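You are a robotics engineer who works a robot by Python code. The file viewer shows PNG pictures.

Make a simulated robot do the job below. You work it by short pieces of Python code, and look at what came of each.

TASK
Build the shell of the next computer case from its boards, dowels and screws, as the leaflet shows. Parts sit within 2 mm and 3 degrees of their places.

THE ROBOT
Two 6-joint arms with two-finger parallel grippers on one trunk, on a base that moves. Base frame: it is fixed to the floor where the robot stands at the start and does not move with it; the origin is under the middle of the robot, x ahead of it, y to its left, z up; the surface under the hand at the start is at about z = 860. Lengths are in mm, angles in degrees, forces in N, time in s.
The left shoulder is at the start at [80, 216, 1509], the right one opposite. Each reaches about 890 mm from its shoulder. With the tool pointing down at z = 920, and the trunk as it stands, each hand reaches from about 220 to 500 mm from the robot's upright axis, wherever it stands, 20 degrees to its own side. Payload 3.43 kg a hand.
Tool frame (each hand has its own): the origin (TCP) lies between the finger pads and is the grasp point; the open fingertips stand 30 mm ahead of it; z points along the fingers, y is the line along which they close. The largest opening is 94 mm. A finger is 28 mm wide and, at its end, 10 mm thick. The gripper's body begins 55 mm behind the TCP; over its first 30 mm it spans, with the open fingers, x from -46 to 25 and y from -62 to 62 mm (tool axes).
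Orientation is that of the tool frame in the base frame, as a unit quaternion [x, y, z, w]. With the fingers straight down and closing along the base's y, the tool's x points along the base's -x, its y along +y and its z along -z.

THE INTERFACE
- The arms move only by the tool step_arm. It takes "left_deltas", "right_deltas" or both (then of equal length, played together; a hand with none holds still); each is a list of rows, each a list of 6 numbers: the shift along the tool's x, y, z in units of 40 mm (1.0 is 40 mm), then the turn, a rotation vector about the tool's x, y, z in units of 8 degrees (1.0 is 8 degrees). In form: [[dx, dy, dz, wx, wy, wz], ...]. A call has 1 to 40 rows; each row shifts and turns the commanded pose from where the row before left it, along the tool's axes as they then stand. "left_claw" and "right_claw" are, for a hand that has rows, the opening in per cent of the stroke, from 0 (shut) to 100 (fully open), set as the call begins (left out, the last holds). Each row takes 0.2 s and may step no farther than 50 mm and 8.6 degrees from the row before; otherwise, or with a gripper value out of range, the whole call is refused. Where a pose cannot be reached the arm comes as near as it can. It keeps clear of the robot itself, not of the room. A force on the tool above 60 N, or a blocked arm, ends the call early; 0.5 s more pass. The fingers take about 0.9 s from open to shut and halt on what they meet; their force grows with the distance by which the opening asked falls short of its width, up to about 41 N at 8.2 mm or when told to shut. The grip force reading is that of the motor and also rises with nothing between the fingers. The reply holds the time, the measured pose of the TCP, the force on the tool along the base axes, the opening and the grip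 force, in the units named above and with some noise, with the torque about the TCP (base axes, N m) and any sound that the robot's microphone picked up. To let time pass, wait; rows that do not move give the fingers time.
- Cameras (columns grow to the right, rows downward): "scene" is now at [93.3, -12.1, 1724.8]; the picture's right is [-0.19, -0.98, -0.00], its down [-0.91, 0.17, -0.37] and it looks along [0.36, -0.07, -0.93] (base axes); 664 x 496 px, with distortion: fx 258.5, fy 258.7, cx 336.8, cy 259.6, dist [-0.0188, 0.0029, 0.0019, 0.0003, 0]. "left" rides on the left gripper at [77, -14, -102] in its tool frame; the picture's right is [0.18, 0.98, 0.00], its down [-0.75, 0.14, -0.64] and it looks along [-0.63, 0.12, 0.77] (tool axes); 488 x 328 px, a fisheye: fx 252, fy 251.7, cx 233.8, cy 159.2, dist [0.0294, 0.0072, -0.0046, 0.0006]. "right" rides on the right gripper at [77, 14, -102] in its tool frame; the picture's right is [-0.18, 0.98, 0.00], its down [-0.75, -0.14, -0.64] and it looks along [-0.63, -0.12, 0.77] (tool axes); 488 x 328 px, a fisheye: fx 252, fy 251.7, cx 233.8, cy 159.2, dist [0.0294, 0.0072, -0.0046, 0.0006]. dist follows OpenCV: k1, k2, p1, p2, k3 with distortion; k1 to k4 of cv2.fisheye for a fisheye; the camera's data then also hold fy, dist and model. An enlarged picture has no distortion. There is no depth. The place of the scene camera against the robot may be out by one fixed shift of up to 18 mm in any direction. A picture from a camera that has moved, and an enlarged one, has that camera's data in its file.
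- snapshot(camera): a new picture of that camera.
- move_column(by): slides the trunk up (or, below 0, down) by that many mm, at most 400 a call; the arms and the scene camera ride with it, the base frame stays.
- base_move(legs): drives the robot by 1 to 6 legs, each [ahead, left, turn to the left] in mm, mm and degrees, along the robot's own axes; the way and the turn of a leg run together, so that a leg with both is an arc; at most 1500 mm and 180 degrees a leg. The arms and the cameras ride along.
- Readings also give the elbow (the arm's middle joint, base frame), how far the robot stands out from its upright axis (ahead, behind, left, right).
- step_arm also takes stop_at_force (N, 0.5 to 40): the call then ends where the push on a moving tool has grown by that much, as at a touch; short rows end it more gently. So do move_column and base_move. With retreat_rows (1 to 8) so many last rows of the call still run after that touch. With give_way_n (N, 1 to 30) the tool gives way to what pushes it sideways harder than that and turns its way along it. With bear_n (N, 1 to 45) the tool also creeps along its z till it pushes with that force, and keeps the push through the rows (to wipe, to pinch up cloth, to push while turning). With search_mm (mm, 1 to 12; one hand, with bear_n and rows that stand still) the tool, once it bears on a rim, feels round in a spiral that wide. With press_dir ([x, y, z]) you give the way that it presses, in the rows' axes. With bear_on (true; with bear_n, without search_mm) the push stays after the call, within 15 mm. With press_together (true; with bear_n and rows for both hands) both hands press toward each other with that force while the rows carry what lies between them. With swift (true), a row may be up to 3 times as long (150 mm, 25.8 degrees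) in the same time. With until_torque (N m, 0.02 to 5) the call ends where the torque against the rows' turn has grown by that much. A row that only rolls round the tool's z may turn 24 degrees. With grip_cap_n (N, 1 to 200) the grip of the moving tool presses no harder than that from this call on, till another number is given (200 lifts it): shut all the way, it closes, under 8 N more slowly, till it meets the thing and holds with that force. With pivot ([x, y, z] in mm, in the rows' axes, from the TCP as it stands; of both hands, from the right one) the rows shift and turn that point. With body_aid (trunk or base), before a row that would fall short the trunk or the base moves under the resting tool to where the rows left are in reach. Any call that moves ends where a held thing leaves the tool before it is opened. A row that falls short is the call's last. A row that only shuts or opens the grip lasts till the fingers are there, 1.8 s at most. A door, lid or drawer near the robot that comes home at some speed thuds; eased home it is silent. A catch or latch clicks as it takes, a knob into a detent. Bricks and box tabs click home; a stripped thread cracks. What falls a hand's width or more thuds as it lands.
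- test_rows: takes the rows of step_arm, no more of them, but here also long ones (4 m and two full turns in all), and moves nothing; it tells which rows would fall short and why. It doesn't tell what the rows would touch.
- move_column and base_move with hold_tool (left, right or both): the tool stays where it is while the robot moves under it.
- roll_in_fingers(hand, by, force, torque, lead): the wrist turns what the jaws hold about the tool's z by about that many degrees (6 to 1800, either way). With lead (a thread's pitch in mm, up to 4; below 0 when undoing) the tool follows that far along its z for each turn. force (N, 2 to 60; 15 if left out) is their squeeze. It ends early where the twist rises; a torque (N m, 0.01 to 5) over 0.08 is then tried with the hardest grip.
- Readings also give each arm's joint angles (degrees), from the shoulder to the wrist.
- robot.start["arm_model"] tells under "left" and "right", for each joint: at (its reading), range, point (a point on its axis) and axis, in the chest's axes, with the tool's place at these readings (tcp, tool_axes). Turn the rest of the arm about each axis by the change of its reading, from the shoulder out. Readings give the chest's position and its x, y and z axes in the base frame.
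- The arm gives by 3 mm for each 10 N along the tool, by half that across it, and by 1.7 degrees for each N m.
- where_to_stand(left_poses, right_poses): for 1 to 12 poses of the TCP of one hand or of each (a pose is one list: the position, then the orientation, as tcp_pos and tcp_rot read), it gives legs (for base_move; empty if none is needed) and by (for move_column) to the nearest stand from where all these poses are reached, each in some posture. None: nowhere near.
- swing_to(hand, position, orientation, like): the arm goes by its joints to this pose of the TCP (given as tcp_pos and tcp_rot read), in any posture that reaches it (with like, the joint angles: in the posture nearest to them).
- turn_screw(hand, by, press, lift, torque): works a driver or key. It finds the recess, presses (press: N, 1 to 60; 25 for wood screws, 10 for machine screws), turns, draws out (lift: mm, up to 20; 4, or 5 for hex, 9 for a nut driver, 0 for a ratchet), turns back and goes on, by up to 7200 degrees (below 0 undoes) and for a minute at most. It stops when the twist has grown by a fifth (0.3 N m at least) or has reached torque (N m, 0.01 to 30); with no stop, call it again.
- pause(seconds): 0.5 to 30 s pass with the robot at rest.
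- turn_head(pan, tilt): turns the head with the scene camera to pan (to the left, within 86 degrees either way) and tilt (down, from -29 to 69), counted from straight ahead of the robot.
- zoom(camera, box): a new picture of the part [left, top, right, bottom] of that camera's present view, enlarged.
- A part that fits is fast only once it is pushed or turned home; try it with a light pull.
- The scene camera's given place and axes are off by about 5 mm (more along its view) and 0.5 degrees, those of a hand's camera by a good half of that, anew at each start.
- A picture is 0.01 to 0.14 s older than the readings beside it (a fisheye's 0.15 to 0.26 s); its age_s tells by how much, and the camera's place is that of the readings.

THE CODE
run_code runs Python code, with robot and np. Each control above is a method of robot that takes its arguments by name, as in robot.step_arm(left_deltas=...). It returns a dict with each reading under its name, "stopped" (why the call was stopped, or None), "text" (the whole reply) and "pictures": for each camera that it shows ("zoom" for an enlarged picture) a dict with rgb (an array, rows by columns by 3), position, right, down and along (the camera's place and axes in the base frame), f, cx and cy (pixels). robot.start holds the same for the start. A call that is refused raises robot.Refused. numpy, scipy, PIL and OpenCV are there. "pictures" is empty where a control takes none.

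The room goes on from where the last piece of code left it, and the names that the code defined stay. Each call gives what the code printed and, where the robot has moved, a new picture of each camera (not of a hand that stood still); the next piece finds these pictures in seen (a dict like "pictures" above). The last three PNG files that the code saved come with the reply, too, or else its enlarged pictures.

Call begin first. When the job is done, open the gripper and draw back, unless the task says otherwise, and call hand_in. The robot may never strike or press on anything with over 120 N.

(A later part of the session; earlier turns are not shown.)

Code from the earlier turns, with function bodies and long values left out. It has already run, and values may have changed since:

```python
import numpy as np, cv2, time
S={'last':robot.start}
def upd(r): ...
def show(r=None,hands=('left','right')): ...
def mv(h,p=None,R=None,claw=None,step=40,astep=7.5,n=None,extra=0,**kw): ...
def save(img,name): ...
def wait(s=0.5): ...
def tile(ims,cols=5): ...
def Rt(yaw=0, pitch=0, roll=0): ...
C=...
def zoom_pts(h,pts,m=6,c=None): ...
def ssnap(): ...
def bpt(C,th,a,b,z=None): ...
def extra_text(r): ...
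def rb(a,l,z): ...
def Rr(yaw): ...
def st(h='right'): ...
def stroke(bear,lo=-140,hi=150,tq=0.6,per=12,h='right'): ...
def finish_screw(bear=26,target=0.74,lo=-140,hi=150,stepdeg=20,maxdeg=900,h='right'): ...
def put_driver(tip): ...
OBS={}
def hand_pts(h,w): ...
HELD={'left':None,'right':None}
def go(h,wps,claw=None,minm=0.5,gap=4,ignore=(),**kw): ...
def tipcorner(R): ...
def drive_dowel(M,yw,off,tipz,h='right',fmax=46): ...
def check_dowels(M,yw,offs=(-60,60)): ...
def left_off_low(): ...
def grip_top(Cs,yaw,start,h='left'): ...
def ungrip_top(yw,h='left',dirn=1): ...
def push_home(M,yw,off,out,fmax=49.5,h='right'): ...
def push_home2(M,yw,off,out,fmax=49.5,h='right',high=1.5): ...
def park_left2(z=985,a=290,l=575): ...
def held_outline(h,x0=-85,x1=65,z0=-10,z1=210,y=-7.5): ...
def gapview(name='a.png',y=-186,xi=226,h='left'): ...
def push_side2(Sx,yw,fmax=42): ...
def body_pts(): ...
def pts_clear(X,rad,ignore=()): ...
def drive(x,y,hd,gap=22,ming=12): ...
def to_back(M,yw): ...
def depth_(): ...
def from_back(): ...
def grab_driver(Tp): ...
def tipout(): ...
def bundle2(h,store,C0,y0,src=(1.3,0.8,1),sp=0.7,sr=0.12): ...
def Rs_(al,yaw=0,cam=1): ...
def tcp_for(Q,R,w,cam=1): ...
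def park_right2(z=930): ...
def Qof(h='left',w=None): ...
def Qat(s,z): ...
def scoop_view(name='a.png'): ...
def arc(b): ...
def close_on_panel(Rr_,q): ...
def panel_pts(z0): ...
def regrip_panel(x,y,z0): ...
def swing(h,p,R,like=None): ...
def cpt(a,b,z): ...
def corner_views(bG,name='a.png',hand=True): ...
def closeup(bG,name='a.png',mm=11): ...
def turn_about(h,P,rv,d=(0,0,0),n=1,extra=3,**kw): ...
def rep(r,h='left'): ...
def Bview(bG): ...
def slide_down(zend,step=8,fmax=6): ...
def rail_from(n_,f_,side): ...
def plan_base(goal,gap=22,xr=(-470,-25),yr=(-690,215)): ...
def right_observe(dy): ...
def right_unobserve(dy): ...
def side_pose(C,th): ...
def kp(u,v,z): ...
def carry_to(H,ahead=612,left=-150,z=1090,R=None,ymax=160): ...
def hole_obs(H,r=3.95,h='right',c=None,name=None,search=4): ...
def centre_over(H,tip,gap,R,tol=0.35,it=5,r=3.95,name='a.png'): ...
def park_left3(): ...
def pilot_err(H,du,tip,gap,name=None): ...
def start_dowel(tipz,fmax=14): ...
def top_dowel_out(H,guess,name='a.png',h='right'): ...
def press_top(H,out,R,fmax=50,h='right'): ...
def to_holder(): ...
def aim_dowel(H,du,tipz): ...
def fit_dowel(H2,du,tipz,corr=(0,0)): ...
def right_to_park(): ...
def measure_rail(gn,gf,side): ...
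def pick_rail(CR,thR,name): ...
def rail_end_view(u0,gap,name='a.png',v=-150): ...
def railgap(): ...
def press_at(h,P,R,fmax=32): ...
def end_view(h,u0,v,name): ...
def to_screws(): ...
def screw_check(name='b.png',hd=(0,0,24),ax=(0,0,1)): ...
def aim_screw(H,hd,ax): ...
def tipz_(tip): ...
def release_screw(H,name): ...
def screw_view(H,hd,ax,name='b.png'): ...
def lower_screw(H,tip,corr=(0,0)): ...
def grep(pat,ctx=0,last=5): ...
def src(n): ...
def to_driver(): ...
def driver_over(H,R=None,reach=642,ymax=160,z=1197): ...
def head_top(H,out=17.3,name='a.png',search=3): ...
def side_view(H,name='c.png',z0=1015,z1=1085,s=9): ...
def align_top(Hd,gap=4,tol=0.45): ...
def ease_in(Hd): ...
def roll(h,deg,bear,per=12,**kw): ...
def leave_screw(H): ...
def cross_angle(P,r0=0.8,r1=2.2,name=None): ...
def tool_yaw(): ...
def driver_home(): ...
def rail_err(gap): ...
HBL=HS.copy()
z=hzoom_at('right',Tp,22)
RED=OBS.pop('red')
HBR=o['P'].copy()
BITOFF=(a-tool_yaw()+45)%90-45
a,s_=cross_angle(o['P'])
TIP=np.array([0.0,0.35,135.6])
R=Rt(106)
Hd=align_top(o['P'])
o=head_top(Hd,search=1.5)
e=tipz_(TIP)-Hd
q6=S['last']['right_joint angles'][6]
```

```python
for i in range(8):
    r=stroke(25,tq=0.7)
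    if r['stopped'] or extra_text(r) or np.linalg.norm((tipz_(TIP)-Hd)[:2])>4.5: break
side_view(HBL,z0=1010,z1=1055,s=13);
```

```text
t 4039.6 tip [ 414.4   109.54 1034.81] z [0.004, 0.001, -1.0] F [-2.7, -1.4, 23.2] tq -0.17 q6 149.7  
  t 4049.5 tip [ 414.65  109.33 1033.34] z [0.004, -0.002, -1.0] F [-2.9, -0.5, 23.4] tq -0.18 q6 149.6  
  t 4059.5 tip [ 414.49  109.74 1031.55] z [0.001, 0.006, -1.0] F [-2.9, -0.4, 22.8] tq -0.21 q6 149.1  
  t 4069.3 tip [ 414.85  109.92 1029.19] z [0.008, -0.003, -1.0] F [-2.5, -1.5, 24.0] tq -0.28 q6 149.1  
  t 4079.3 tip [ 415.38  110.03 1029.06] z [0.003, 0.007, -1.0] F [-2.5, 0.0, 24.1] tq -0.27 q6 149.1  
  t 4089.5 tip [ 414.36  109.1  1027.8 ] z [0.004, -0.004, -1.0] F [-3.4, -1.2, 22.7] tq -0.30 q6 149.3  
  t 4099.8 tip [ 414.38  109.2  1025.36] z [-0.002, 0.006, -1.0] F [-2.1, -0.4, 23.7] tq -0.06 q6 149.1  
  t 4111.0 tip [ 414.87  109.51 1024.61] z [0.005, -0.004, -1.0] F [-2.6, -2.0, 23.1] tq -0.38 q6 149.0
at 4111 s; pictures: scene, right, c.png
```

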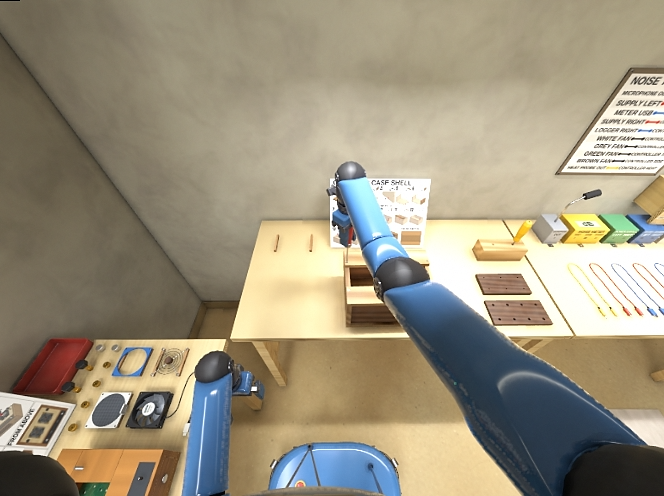

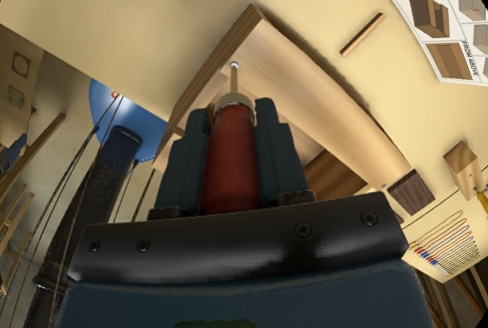

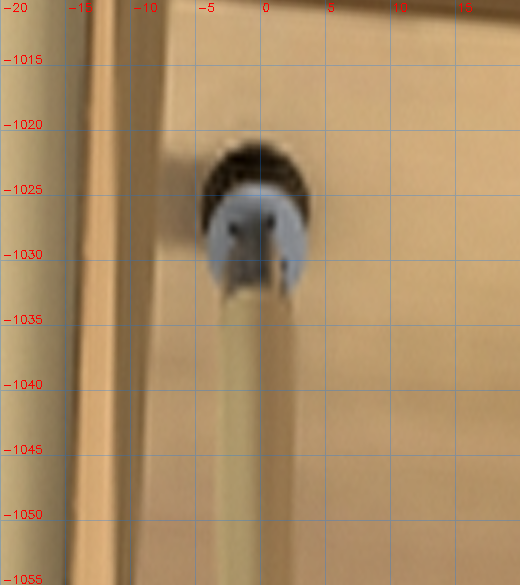

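```python
r=stroke(25,tq=0.65)
finish_screw(stepdeg=14)
side_view(HBL,z0=1010,z1=1055,s=13);
```

```text
t 4121.6 tip [ 415.32  109.6  1023.31] z [0.007, 0.002, -1.0] F [-2.5, -2.0, 22.5] tq -0.40 q6 149.2  
334 ['back', 0.43, 0.42, 0.44, 0.43, 0.44, 0.4, 0.42, 0.4, 0.42, 0.43, 0.4, 0.4, 0.44, 0.45, 0.43, 0.44, 0.42, 0.43, 0.37, 0.43, 'back', 0.46, 0.47, 0.59, 0.71, 0.8]
  t 4151.6 tip [ 414.72  110.14 1021.49] z [0.005, 0.006, -1.0] F [-2.3, -1.3, 23.8] tq -0.80 q6 -86.4
at 4152 s; pictures: scene, right, c.png
```

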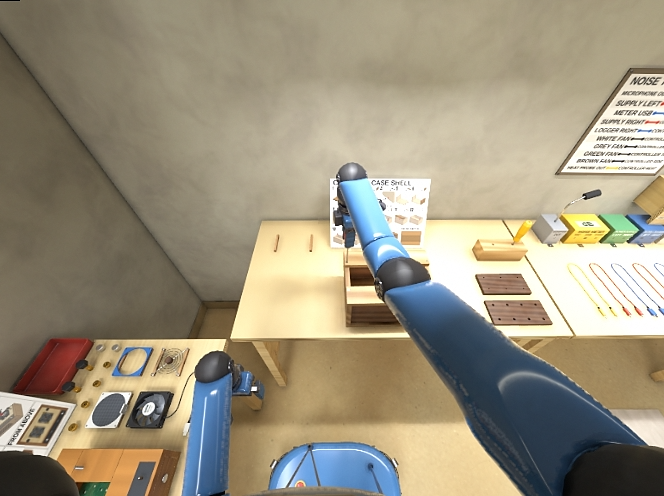

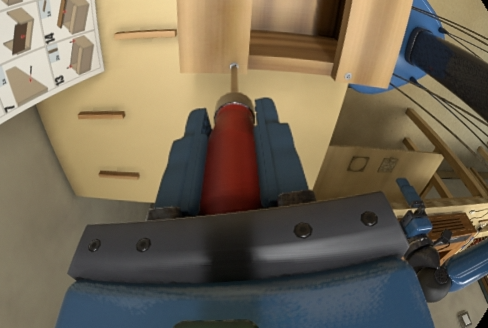

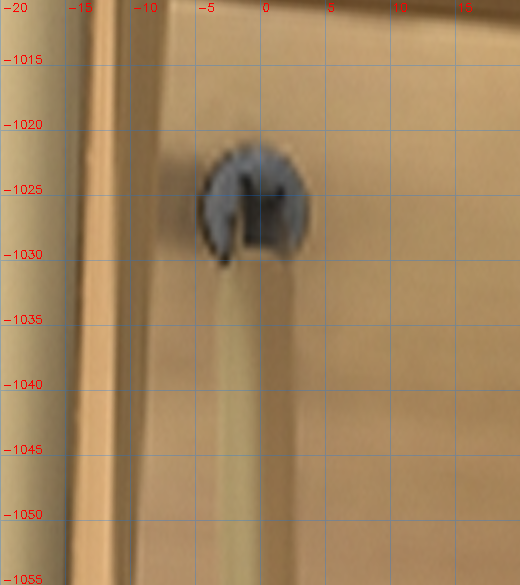

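```python
o=leave_screw(HBL); OBS.pop('scBL'); HBL=o['P'].copy()
HELD['right']=np.array([[0,0,z] for z in range(40,137,12)],float)
o=driver_home()
```

```text
t 4152.5 tip [ 414.45  109.08 1021.72] z [0.004, 0.01, -1.0] F [-1.6, 1.1, 16.6] tq 0.01 q6 -99.1  
  t 4155.1 tip [ 415.13  108.72 1027.23] z [0.003, 0.001, -1.0] F [0.9, 0.6, -0.4] tq -0.02 q6 -99.4  
[ 414.3   109.63 1025.  ] 3.868837043444018 0.07515546679496765
path [(-285.0, 161.0, 0.0), (-285.0, 161.0, 0.0), (-400, -330, 0)] 22
base [-398.5 -330.5    0.5] [-403.4, -329.7, 0.4]
path [(-400.0, -331.0, 0.0), (-400.0, -331.0, 15.0), (-145, -330, 15)] 22
base [-399.4 -331.7   15.1] [-396.4, -331.9, 15.0]
base [-147.2 -328.3   15. ] [-148.6, -329.4, 14.8]
[ 588.77 -525.45  929.5 ] 5.484634228033781 0.07546314597129822
at 4176 s; pictures: scene, right, left, a.png, c.png, b.png
```

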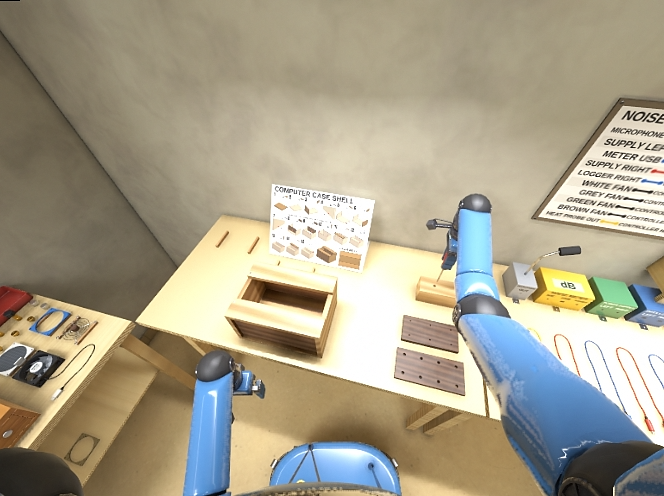

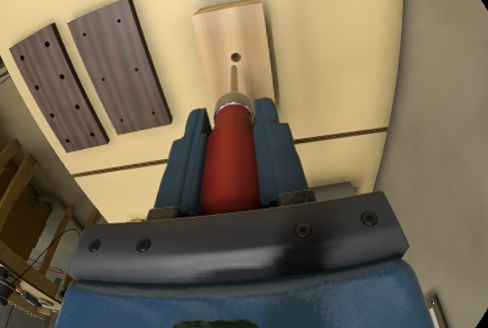

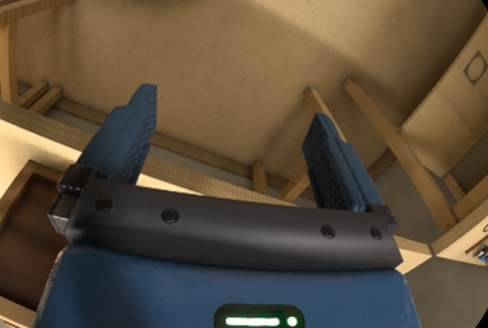

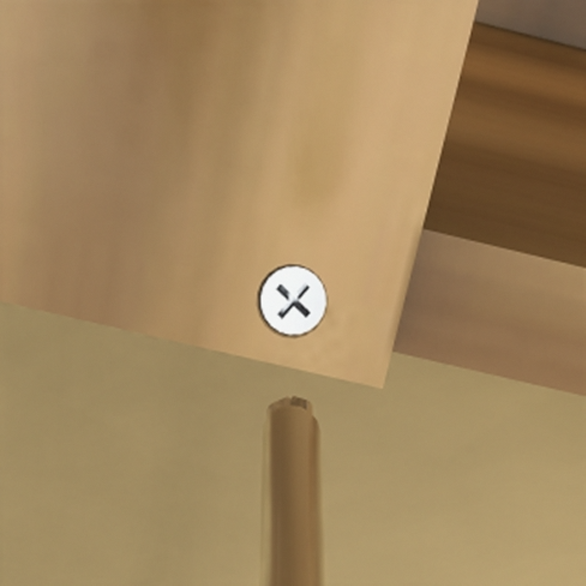

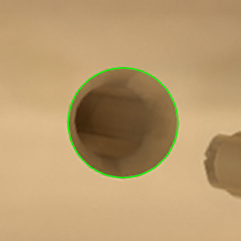

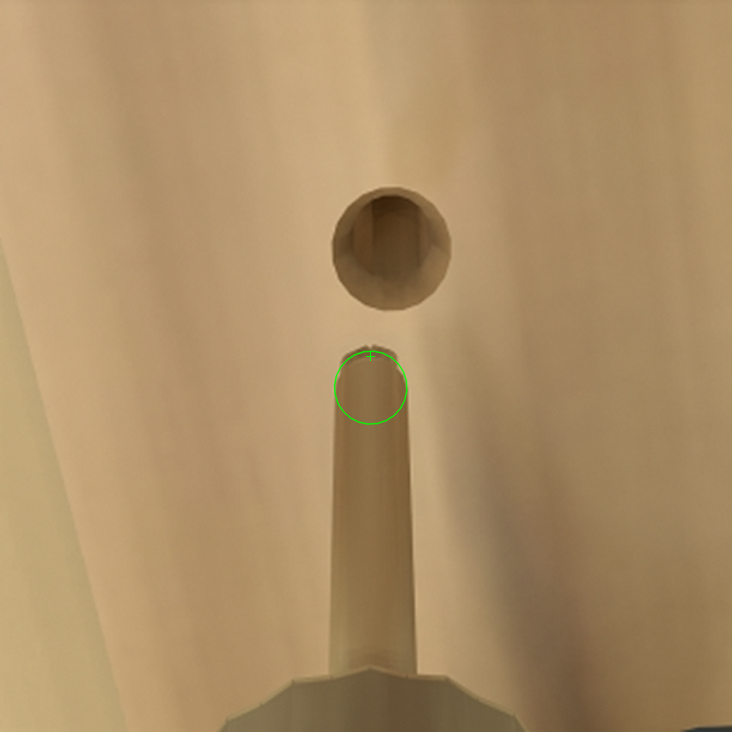

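```python
HELD['right']=None
put_driver(np.array([0.3,0.35,135.6])); OBS['red']=RED
go('right',[((525,-530,1106),Rt(-88)),((470,-535,1062),Rt(-60)),((400,-540,1020),Rt(-20))],claw=100)
drive(-185,-330,0)
go('right',[(rb(330,-300,950),Rr(0))],claw=100)
drive(-230,-35,0); wait()
c=ssnap()
z=zoom_pts('scene',[kp(-125,-170,860),kp(-125,170,860),kp(120,-170,1030),kp(120,170,1030)],3); save(z['rgb'],'a.png')
C,Rb,hs=OBS['leaflet']; print(C,hs)
pts=[C+Rb.apply(np.array([i,j,k])*hs) for i in(-1,1) for j in(-1,1) for k in(-1,1)]
z=zoom_pts('scene',pts,1); save(z['rgb'],'b.png')
```

```text
[-2.45 -0.39 -0.29] [ 590.24 -524.17 1009.91]
  > stopped in row 12 (right hand): the force on the tool changed by as much as was asked; the commanded pose now lies on the row's line, as far along as the tool got 
[-1.18  0.14  0.36] [ 589.93 -525.93 1001.21]
  grip right 51.9 0.2  
Traceback (most recent call last):
  File "code335", line 3, in <module>
    go('right',[((525,-530,1106),Rt(-88)),((470,-535,1062),Rt(-60)),((400,-540,1020),Rt(-20))],claw=100)
    ~~^^^^^^^^^^^^^^^^^^^^^^^^^^^^^^^^^^^^^^^^^^^^^^^^^^^^^^^^^^^^^^^^^^^^^^^^^^^^^^^^^^^^^^^^^^^^^^^^^^
  File "code116", line 56, in go
    if c_[0]<gap: raise RuntimeError('too close: %s'%(c_,))
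                  ^^^^^^^^^^^^^^^^^^^^^^^^^^^^^^^^^^^^^^^^^
RuntimeError: too close: (3.2, 'red', array([ 509., -531., 1093.]))
at 4193 s; pictures: scene, right
```

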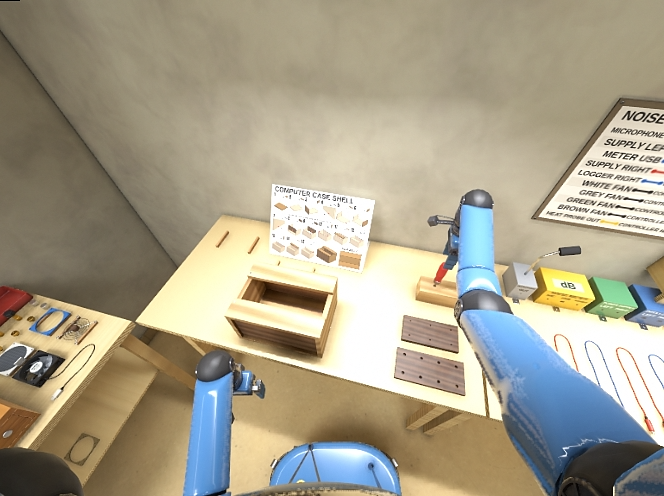

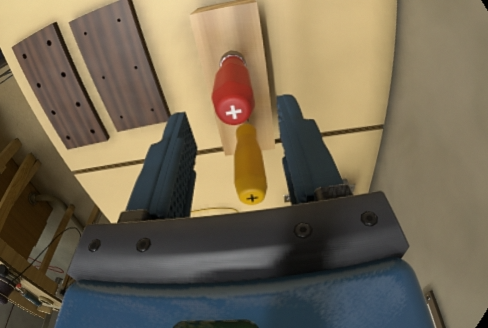

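```python
go('right',[((525,-530,1106),Rt(-88)),((470,-535,1062),Rt(-60)),((400,-540,1020),Rt(-20))])
drive(-185,-330,0)
go('right',[(rb(330,-300,950),Rr(0))],claw=100)
drive(-230,-35,0); wait()
c=ssnap()
z=zoom_pts('scene',[kp(-125,-170,860),kp(-125,170,860),kp(120,-170,1030),kp(120,170,1030)],3); save(z['rgb'],'a.png')
C,Rb,hs=OBS['leaflet']; print(C,hs)
pts=[C+Rb.apply(np.array([i,j,k])*hs) for i in(-1,1) for j in(-1,1) for k in(-1,1)]
z=zoom_pts('scene',pts,1); save(z['rgb'],'b.png')
```

```text
path [(-148.0, -329.0, 15.0), (-148.0, -329.0, 0.0), (-185, -330, 0)] 22
base [-147.6 -328.1    0.2] [-148.6, -334.9, 0.1]
base [-186.6 -330.2    0.2] [-185.2, -331.4, 0.5]
path [(-185.0, -331.0, 0.0), (-185.0, -331.0, 0.0), (-230, -35, 0)] 22
base [-230.2  -29.     0.3] [-231.1, -27.4, 0.4]
[ 704.    -38.   1000.45] [160. 212.   6.]
at 4207 s; pictures: scene, right, left, a.png, b.png
```

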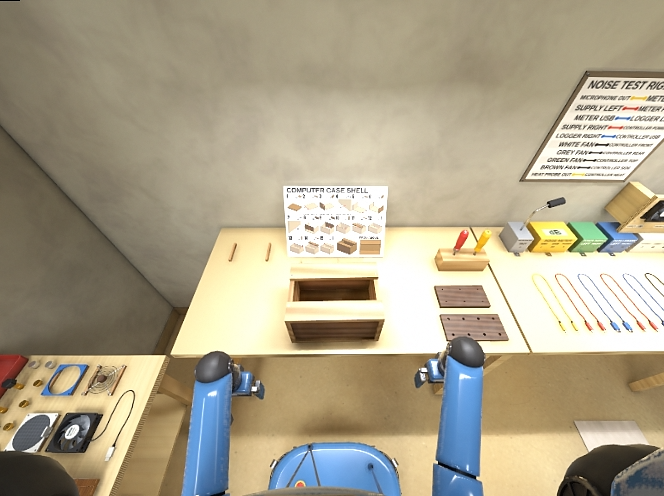

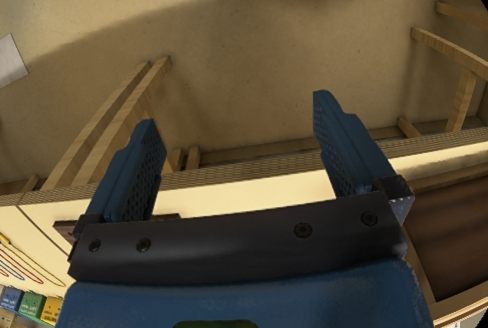

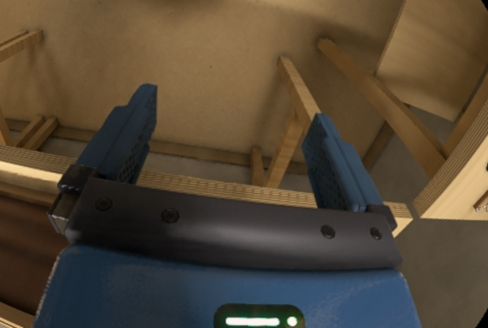

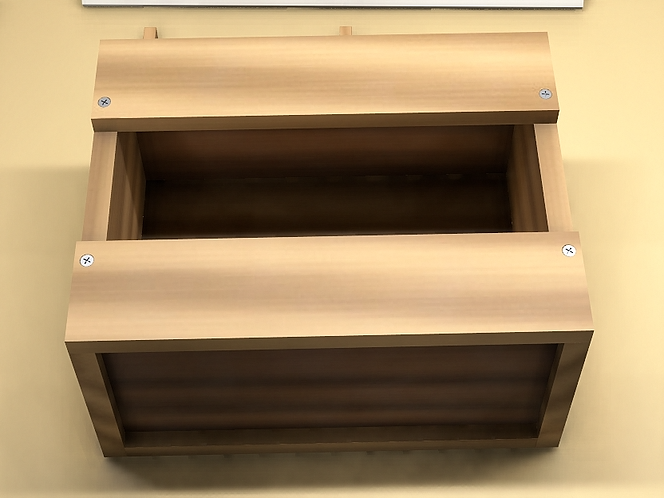

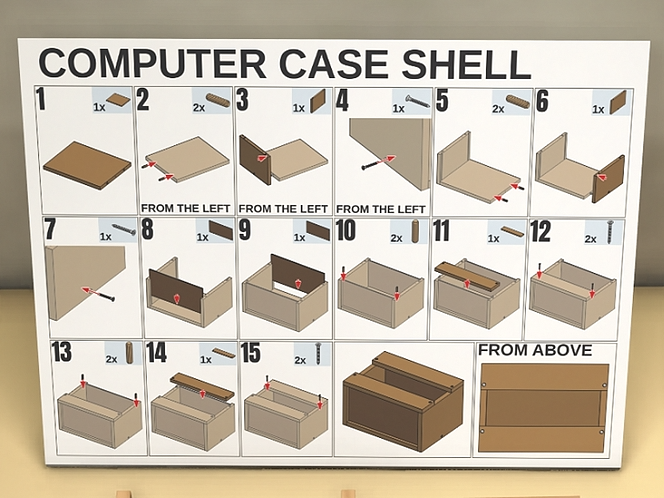

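```python
d=HBL-HBR; thc=np.degrees(np.arctan2(-d[0],d[1])); M_=(HBL+HBR)/2; Cc=bpt([M_[0],M_[1],0],thc,-58.2,0,0); print(Cc,thc)
ims=[]
for v in (140,-140):
    for zc in (1012,870):
        z=zoom_pts('scene',[kp(-110,v-25,zc-18),kp(-110,v+25,zc+18),kp(-85,v,zc+18)],2); ims.append(cv2.resize(np.ascontiguousarray(z['rgb']),(498,372)))
save(tile([ims[0],ims[2],ims[1],ims[3]],2),'a.png')
z=zoom_pts('scene',[[250,-420,860],[250,-660,860],[620,-480,1075],[620,-660,1075]],3); save(z['rgb'],'b.png')
wait(1); show(); print([l for l in S['last']['text'].split('\n') if l.startswith('stops')])
```

```text
[358.38 -34.34   0.  ] 0.909490201570955
t 4208.3 stopped: None
  left [76.7, 228.4, 933.9] x [-1.0, -0.006, -0.004] z [0.004, 0.0, -1.0] F [-0.4, -0.4, 0.4] T [0.01, 0.02, -0.01] w 94.2 g 0.1
  right [100.1, -328.1, 948.1] x [-1.0, -0.002, -0.002] z [0.002, 0.0, -1.0] F [0.6, 0.4, 0.2] T [0.01, 0.01, 0.02] w 94.0 g 0.1
['stops so far: 2, the hardest at 94 N']
at 4208 s; pictures: scene, a.png, b.png
```

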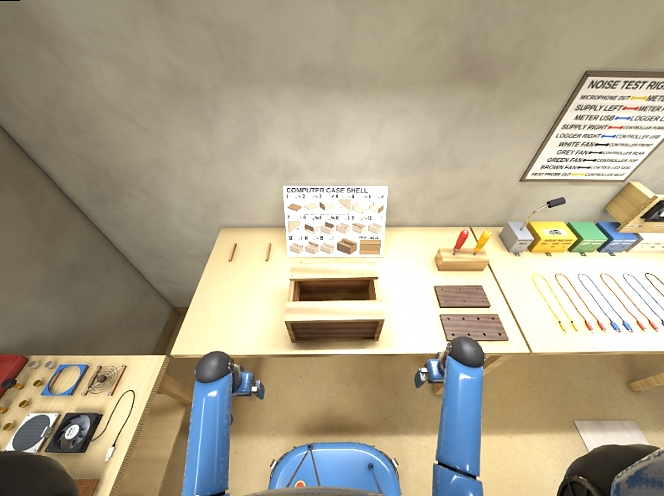

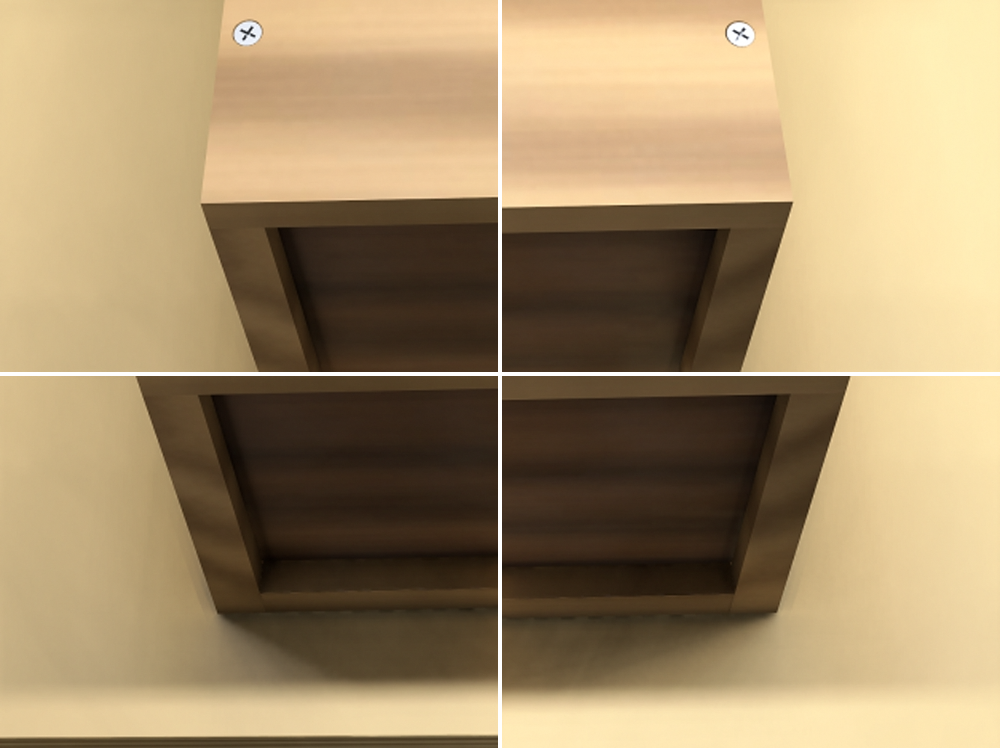

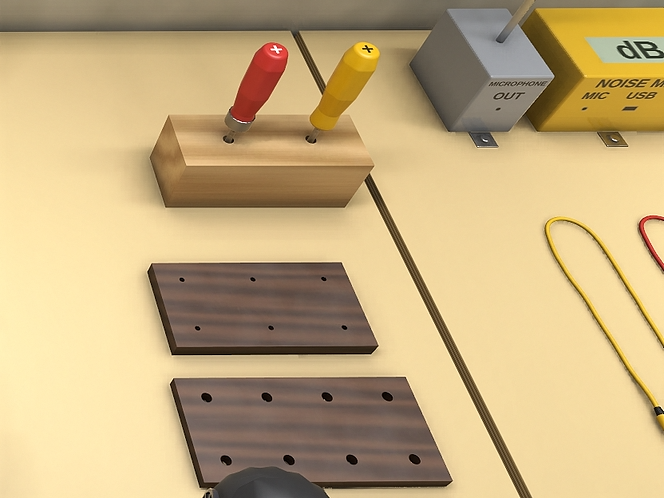

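Request:
hand_in()

```text
Handed in.
```

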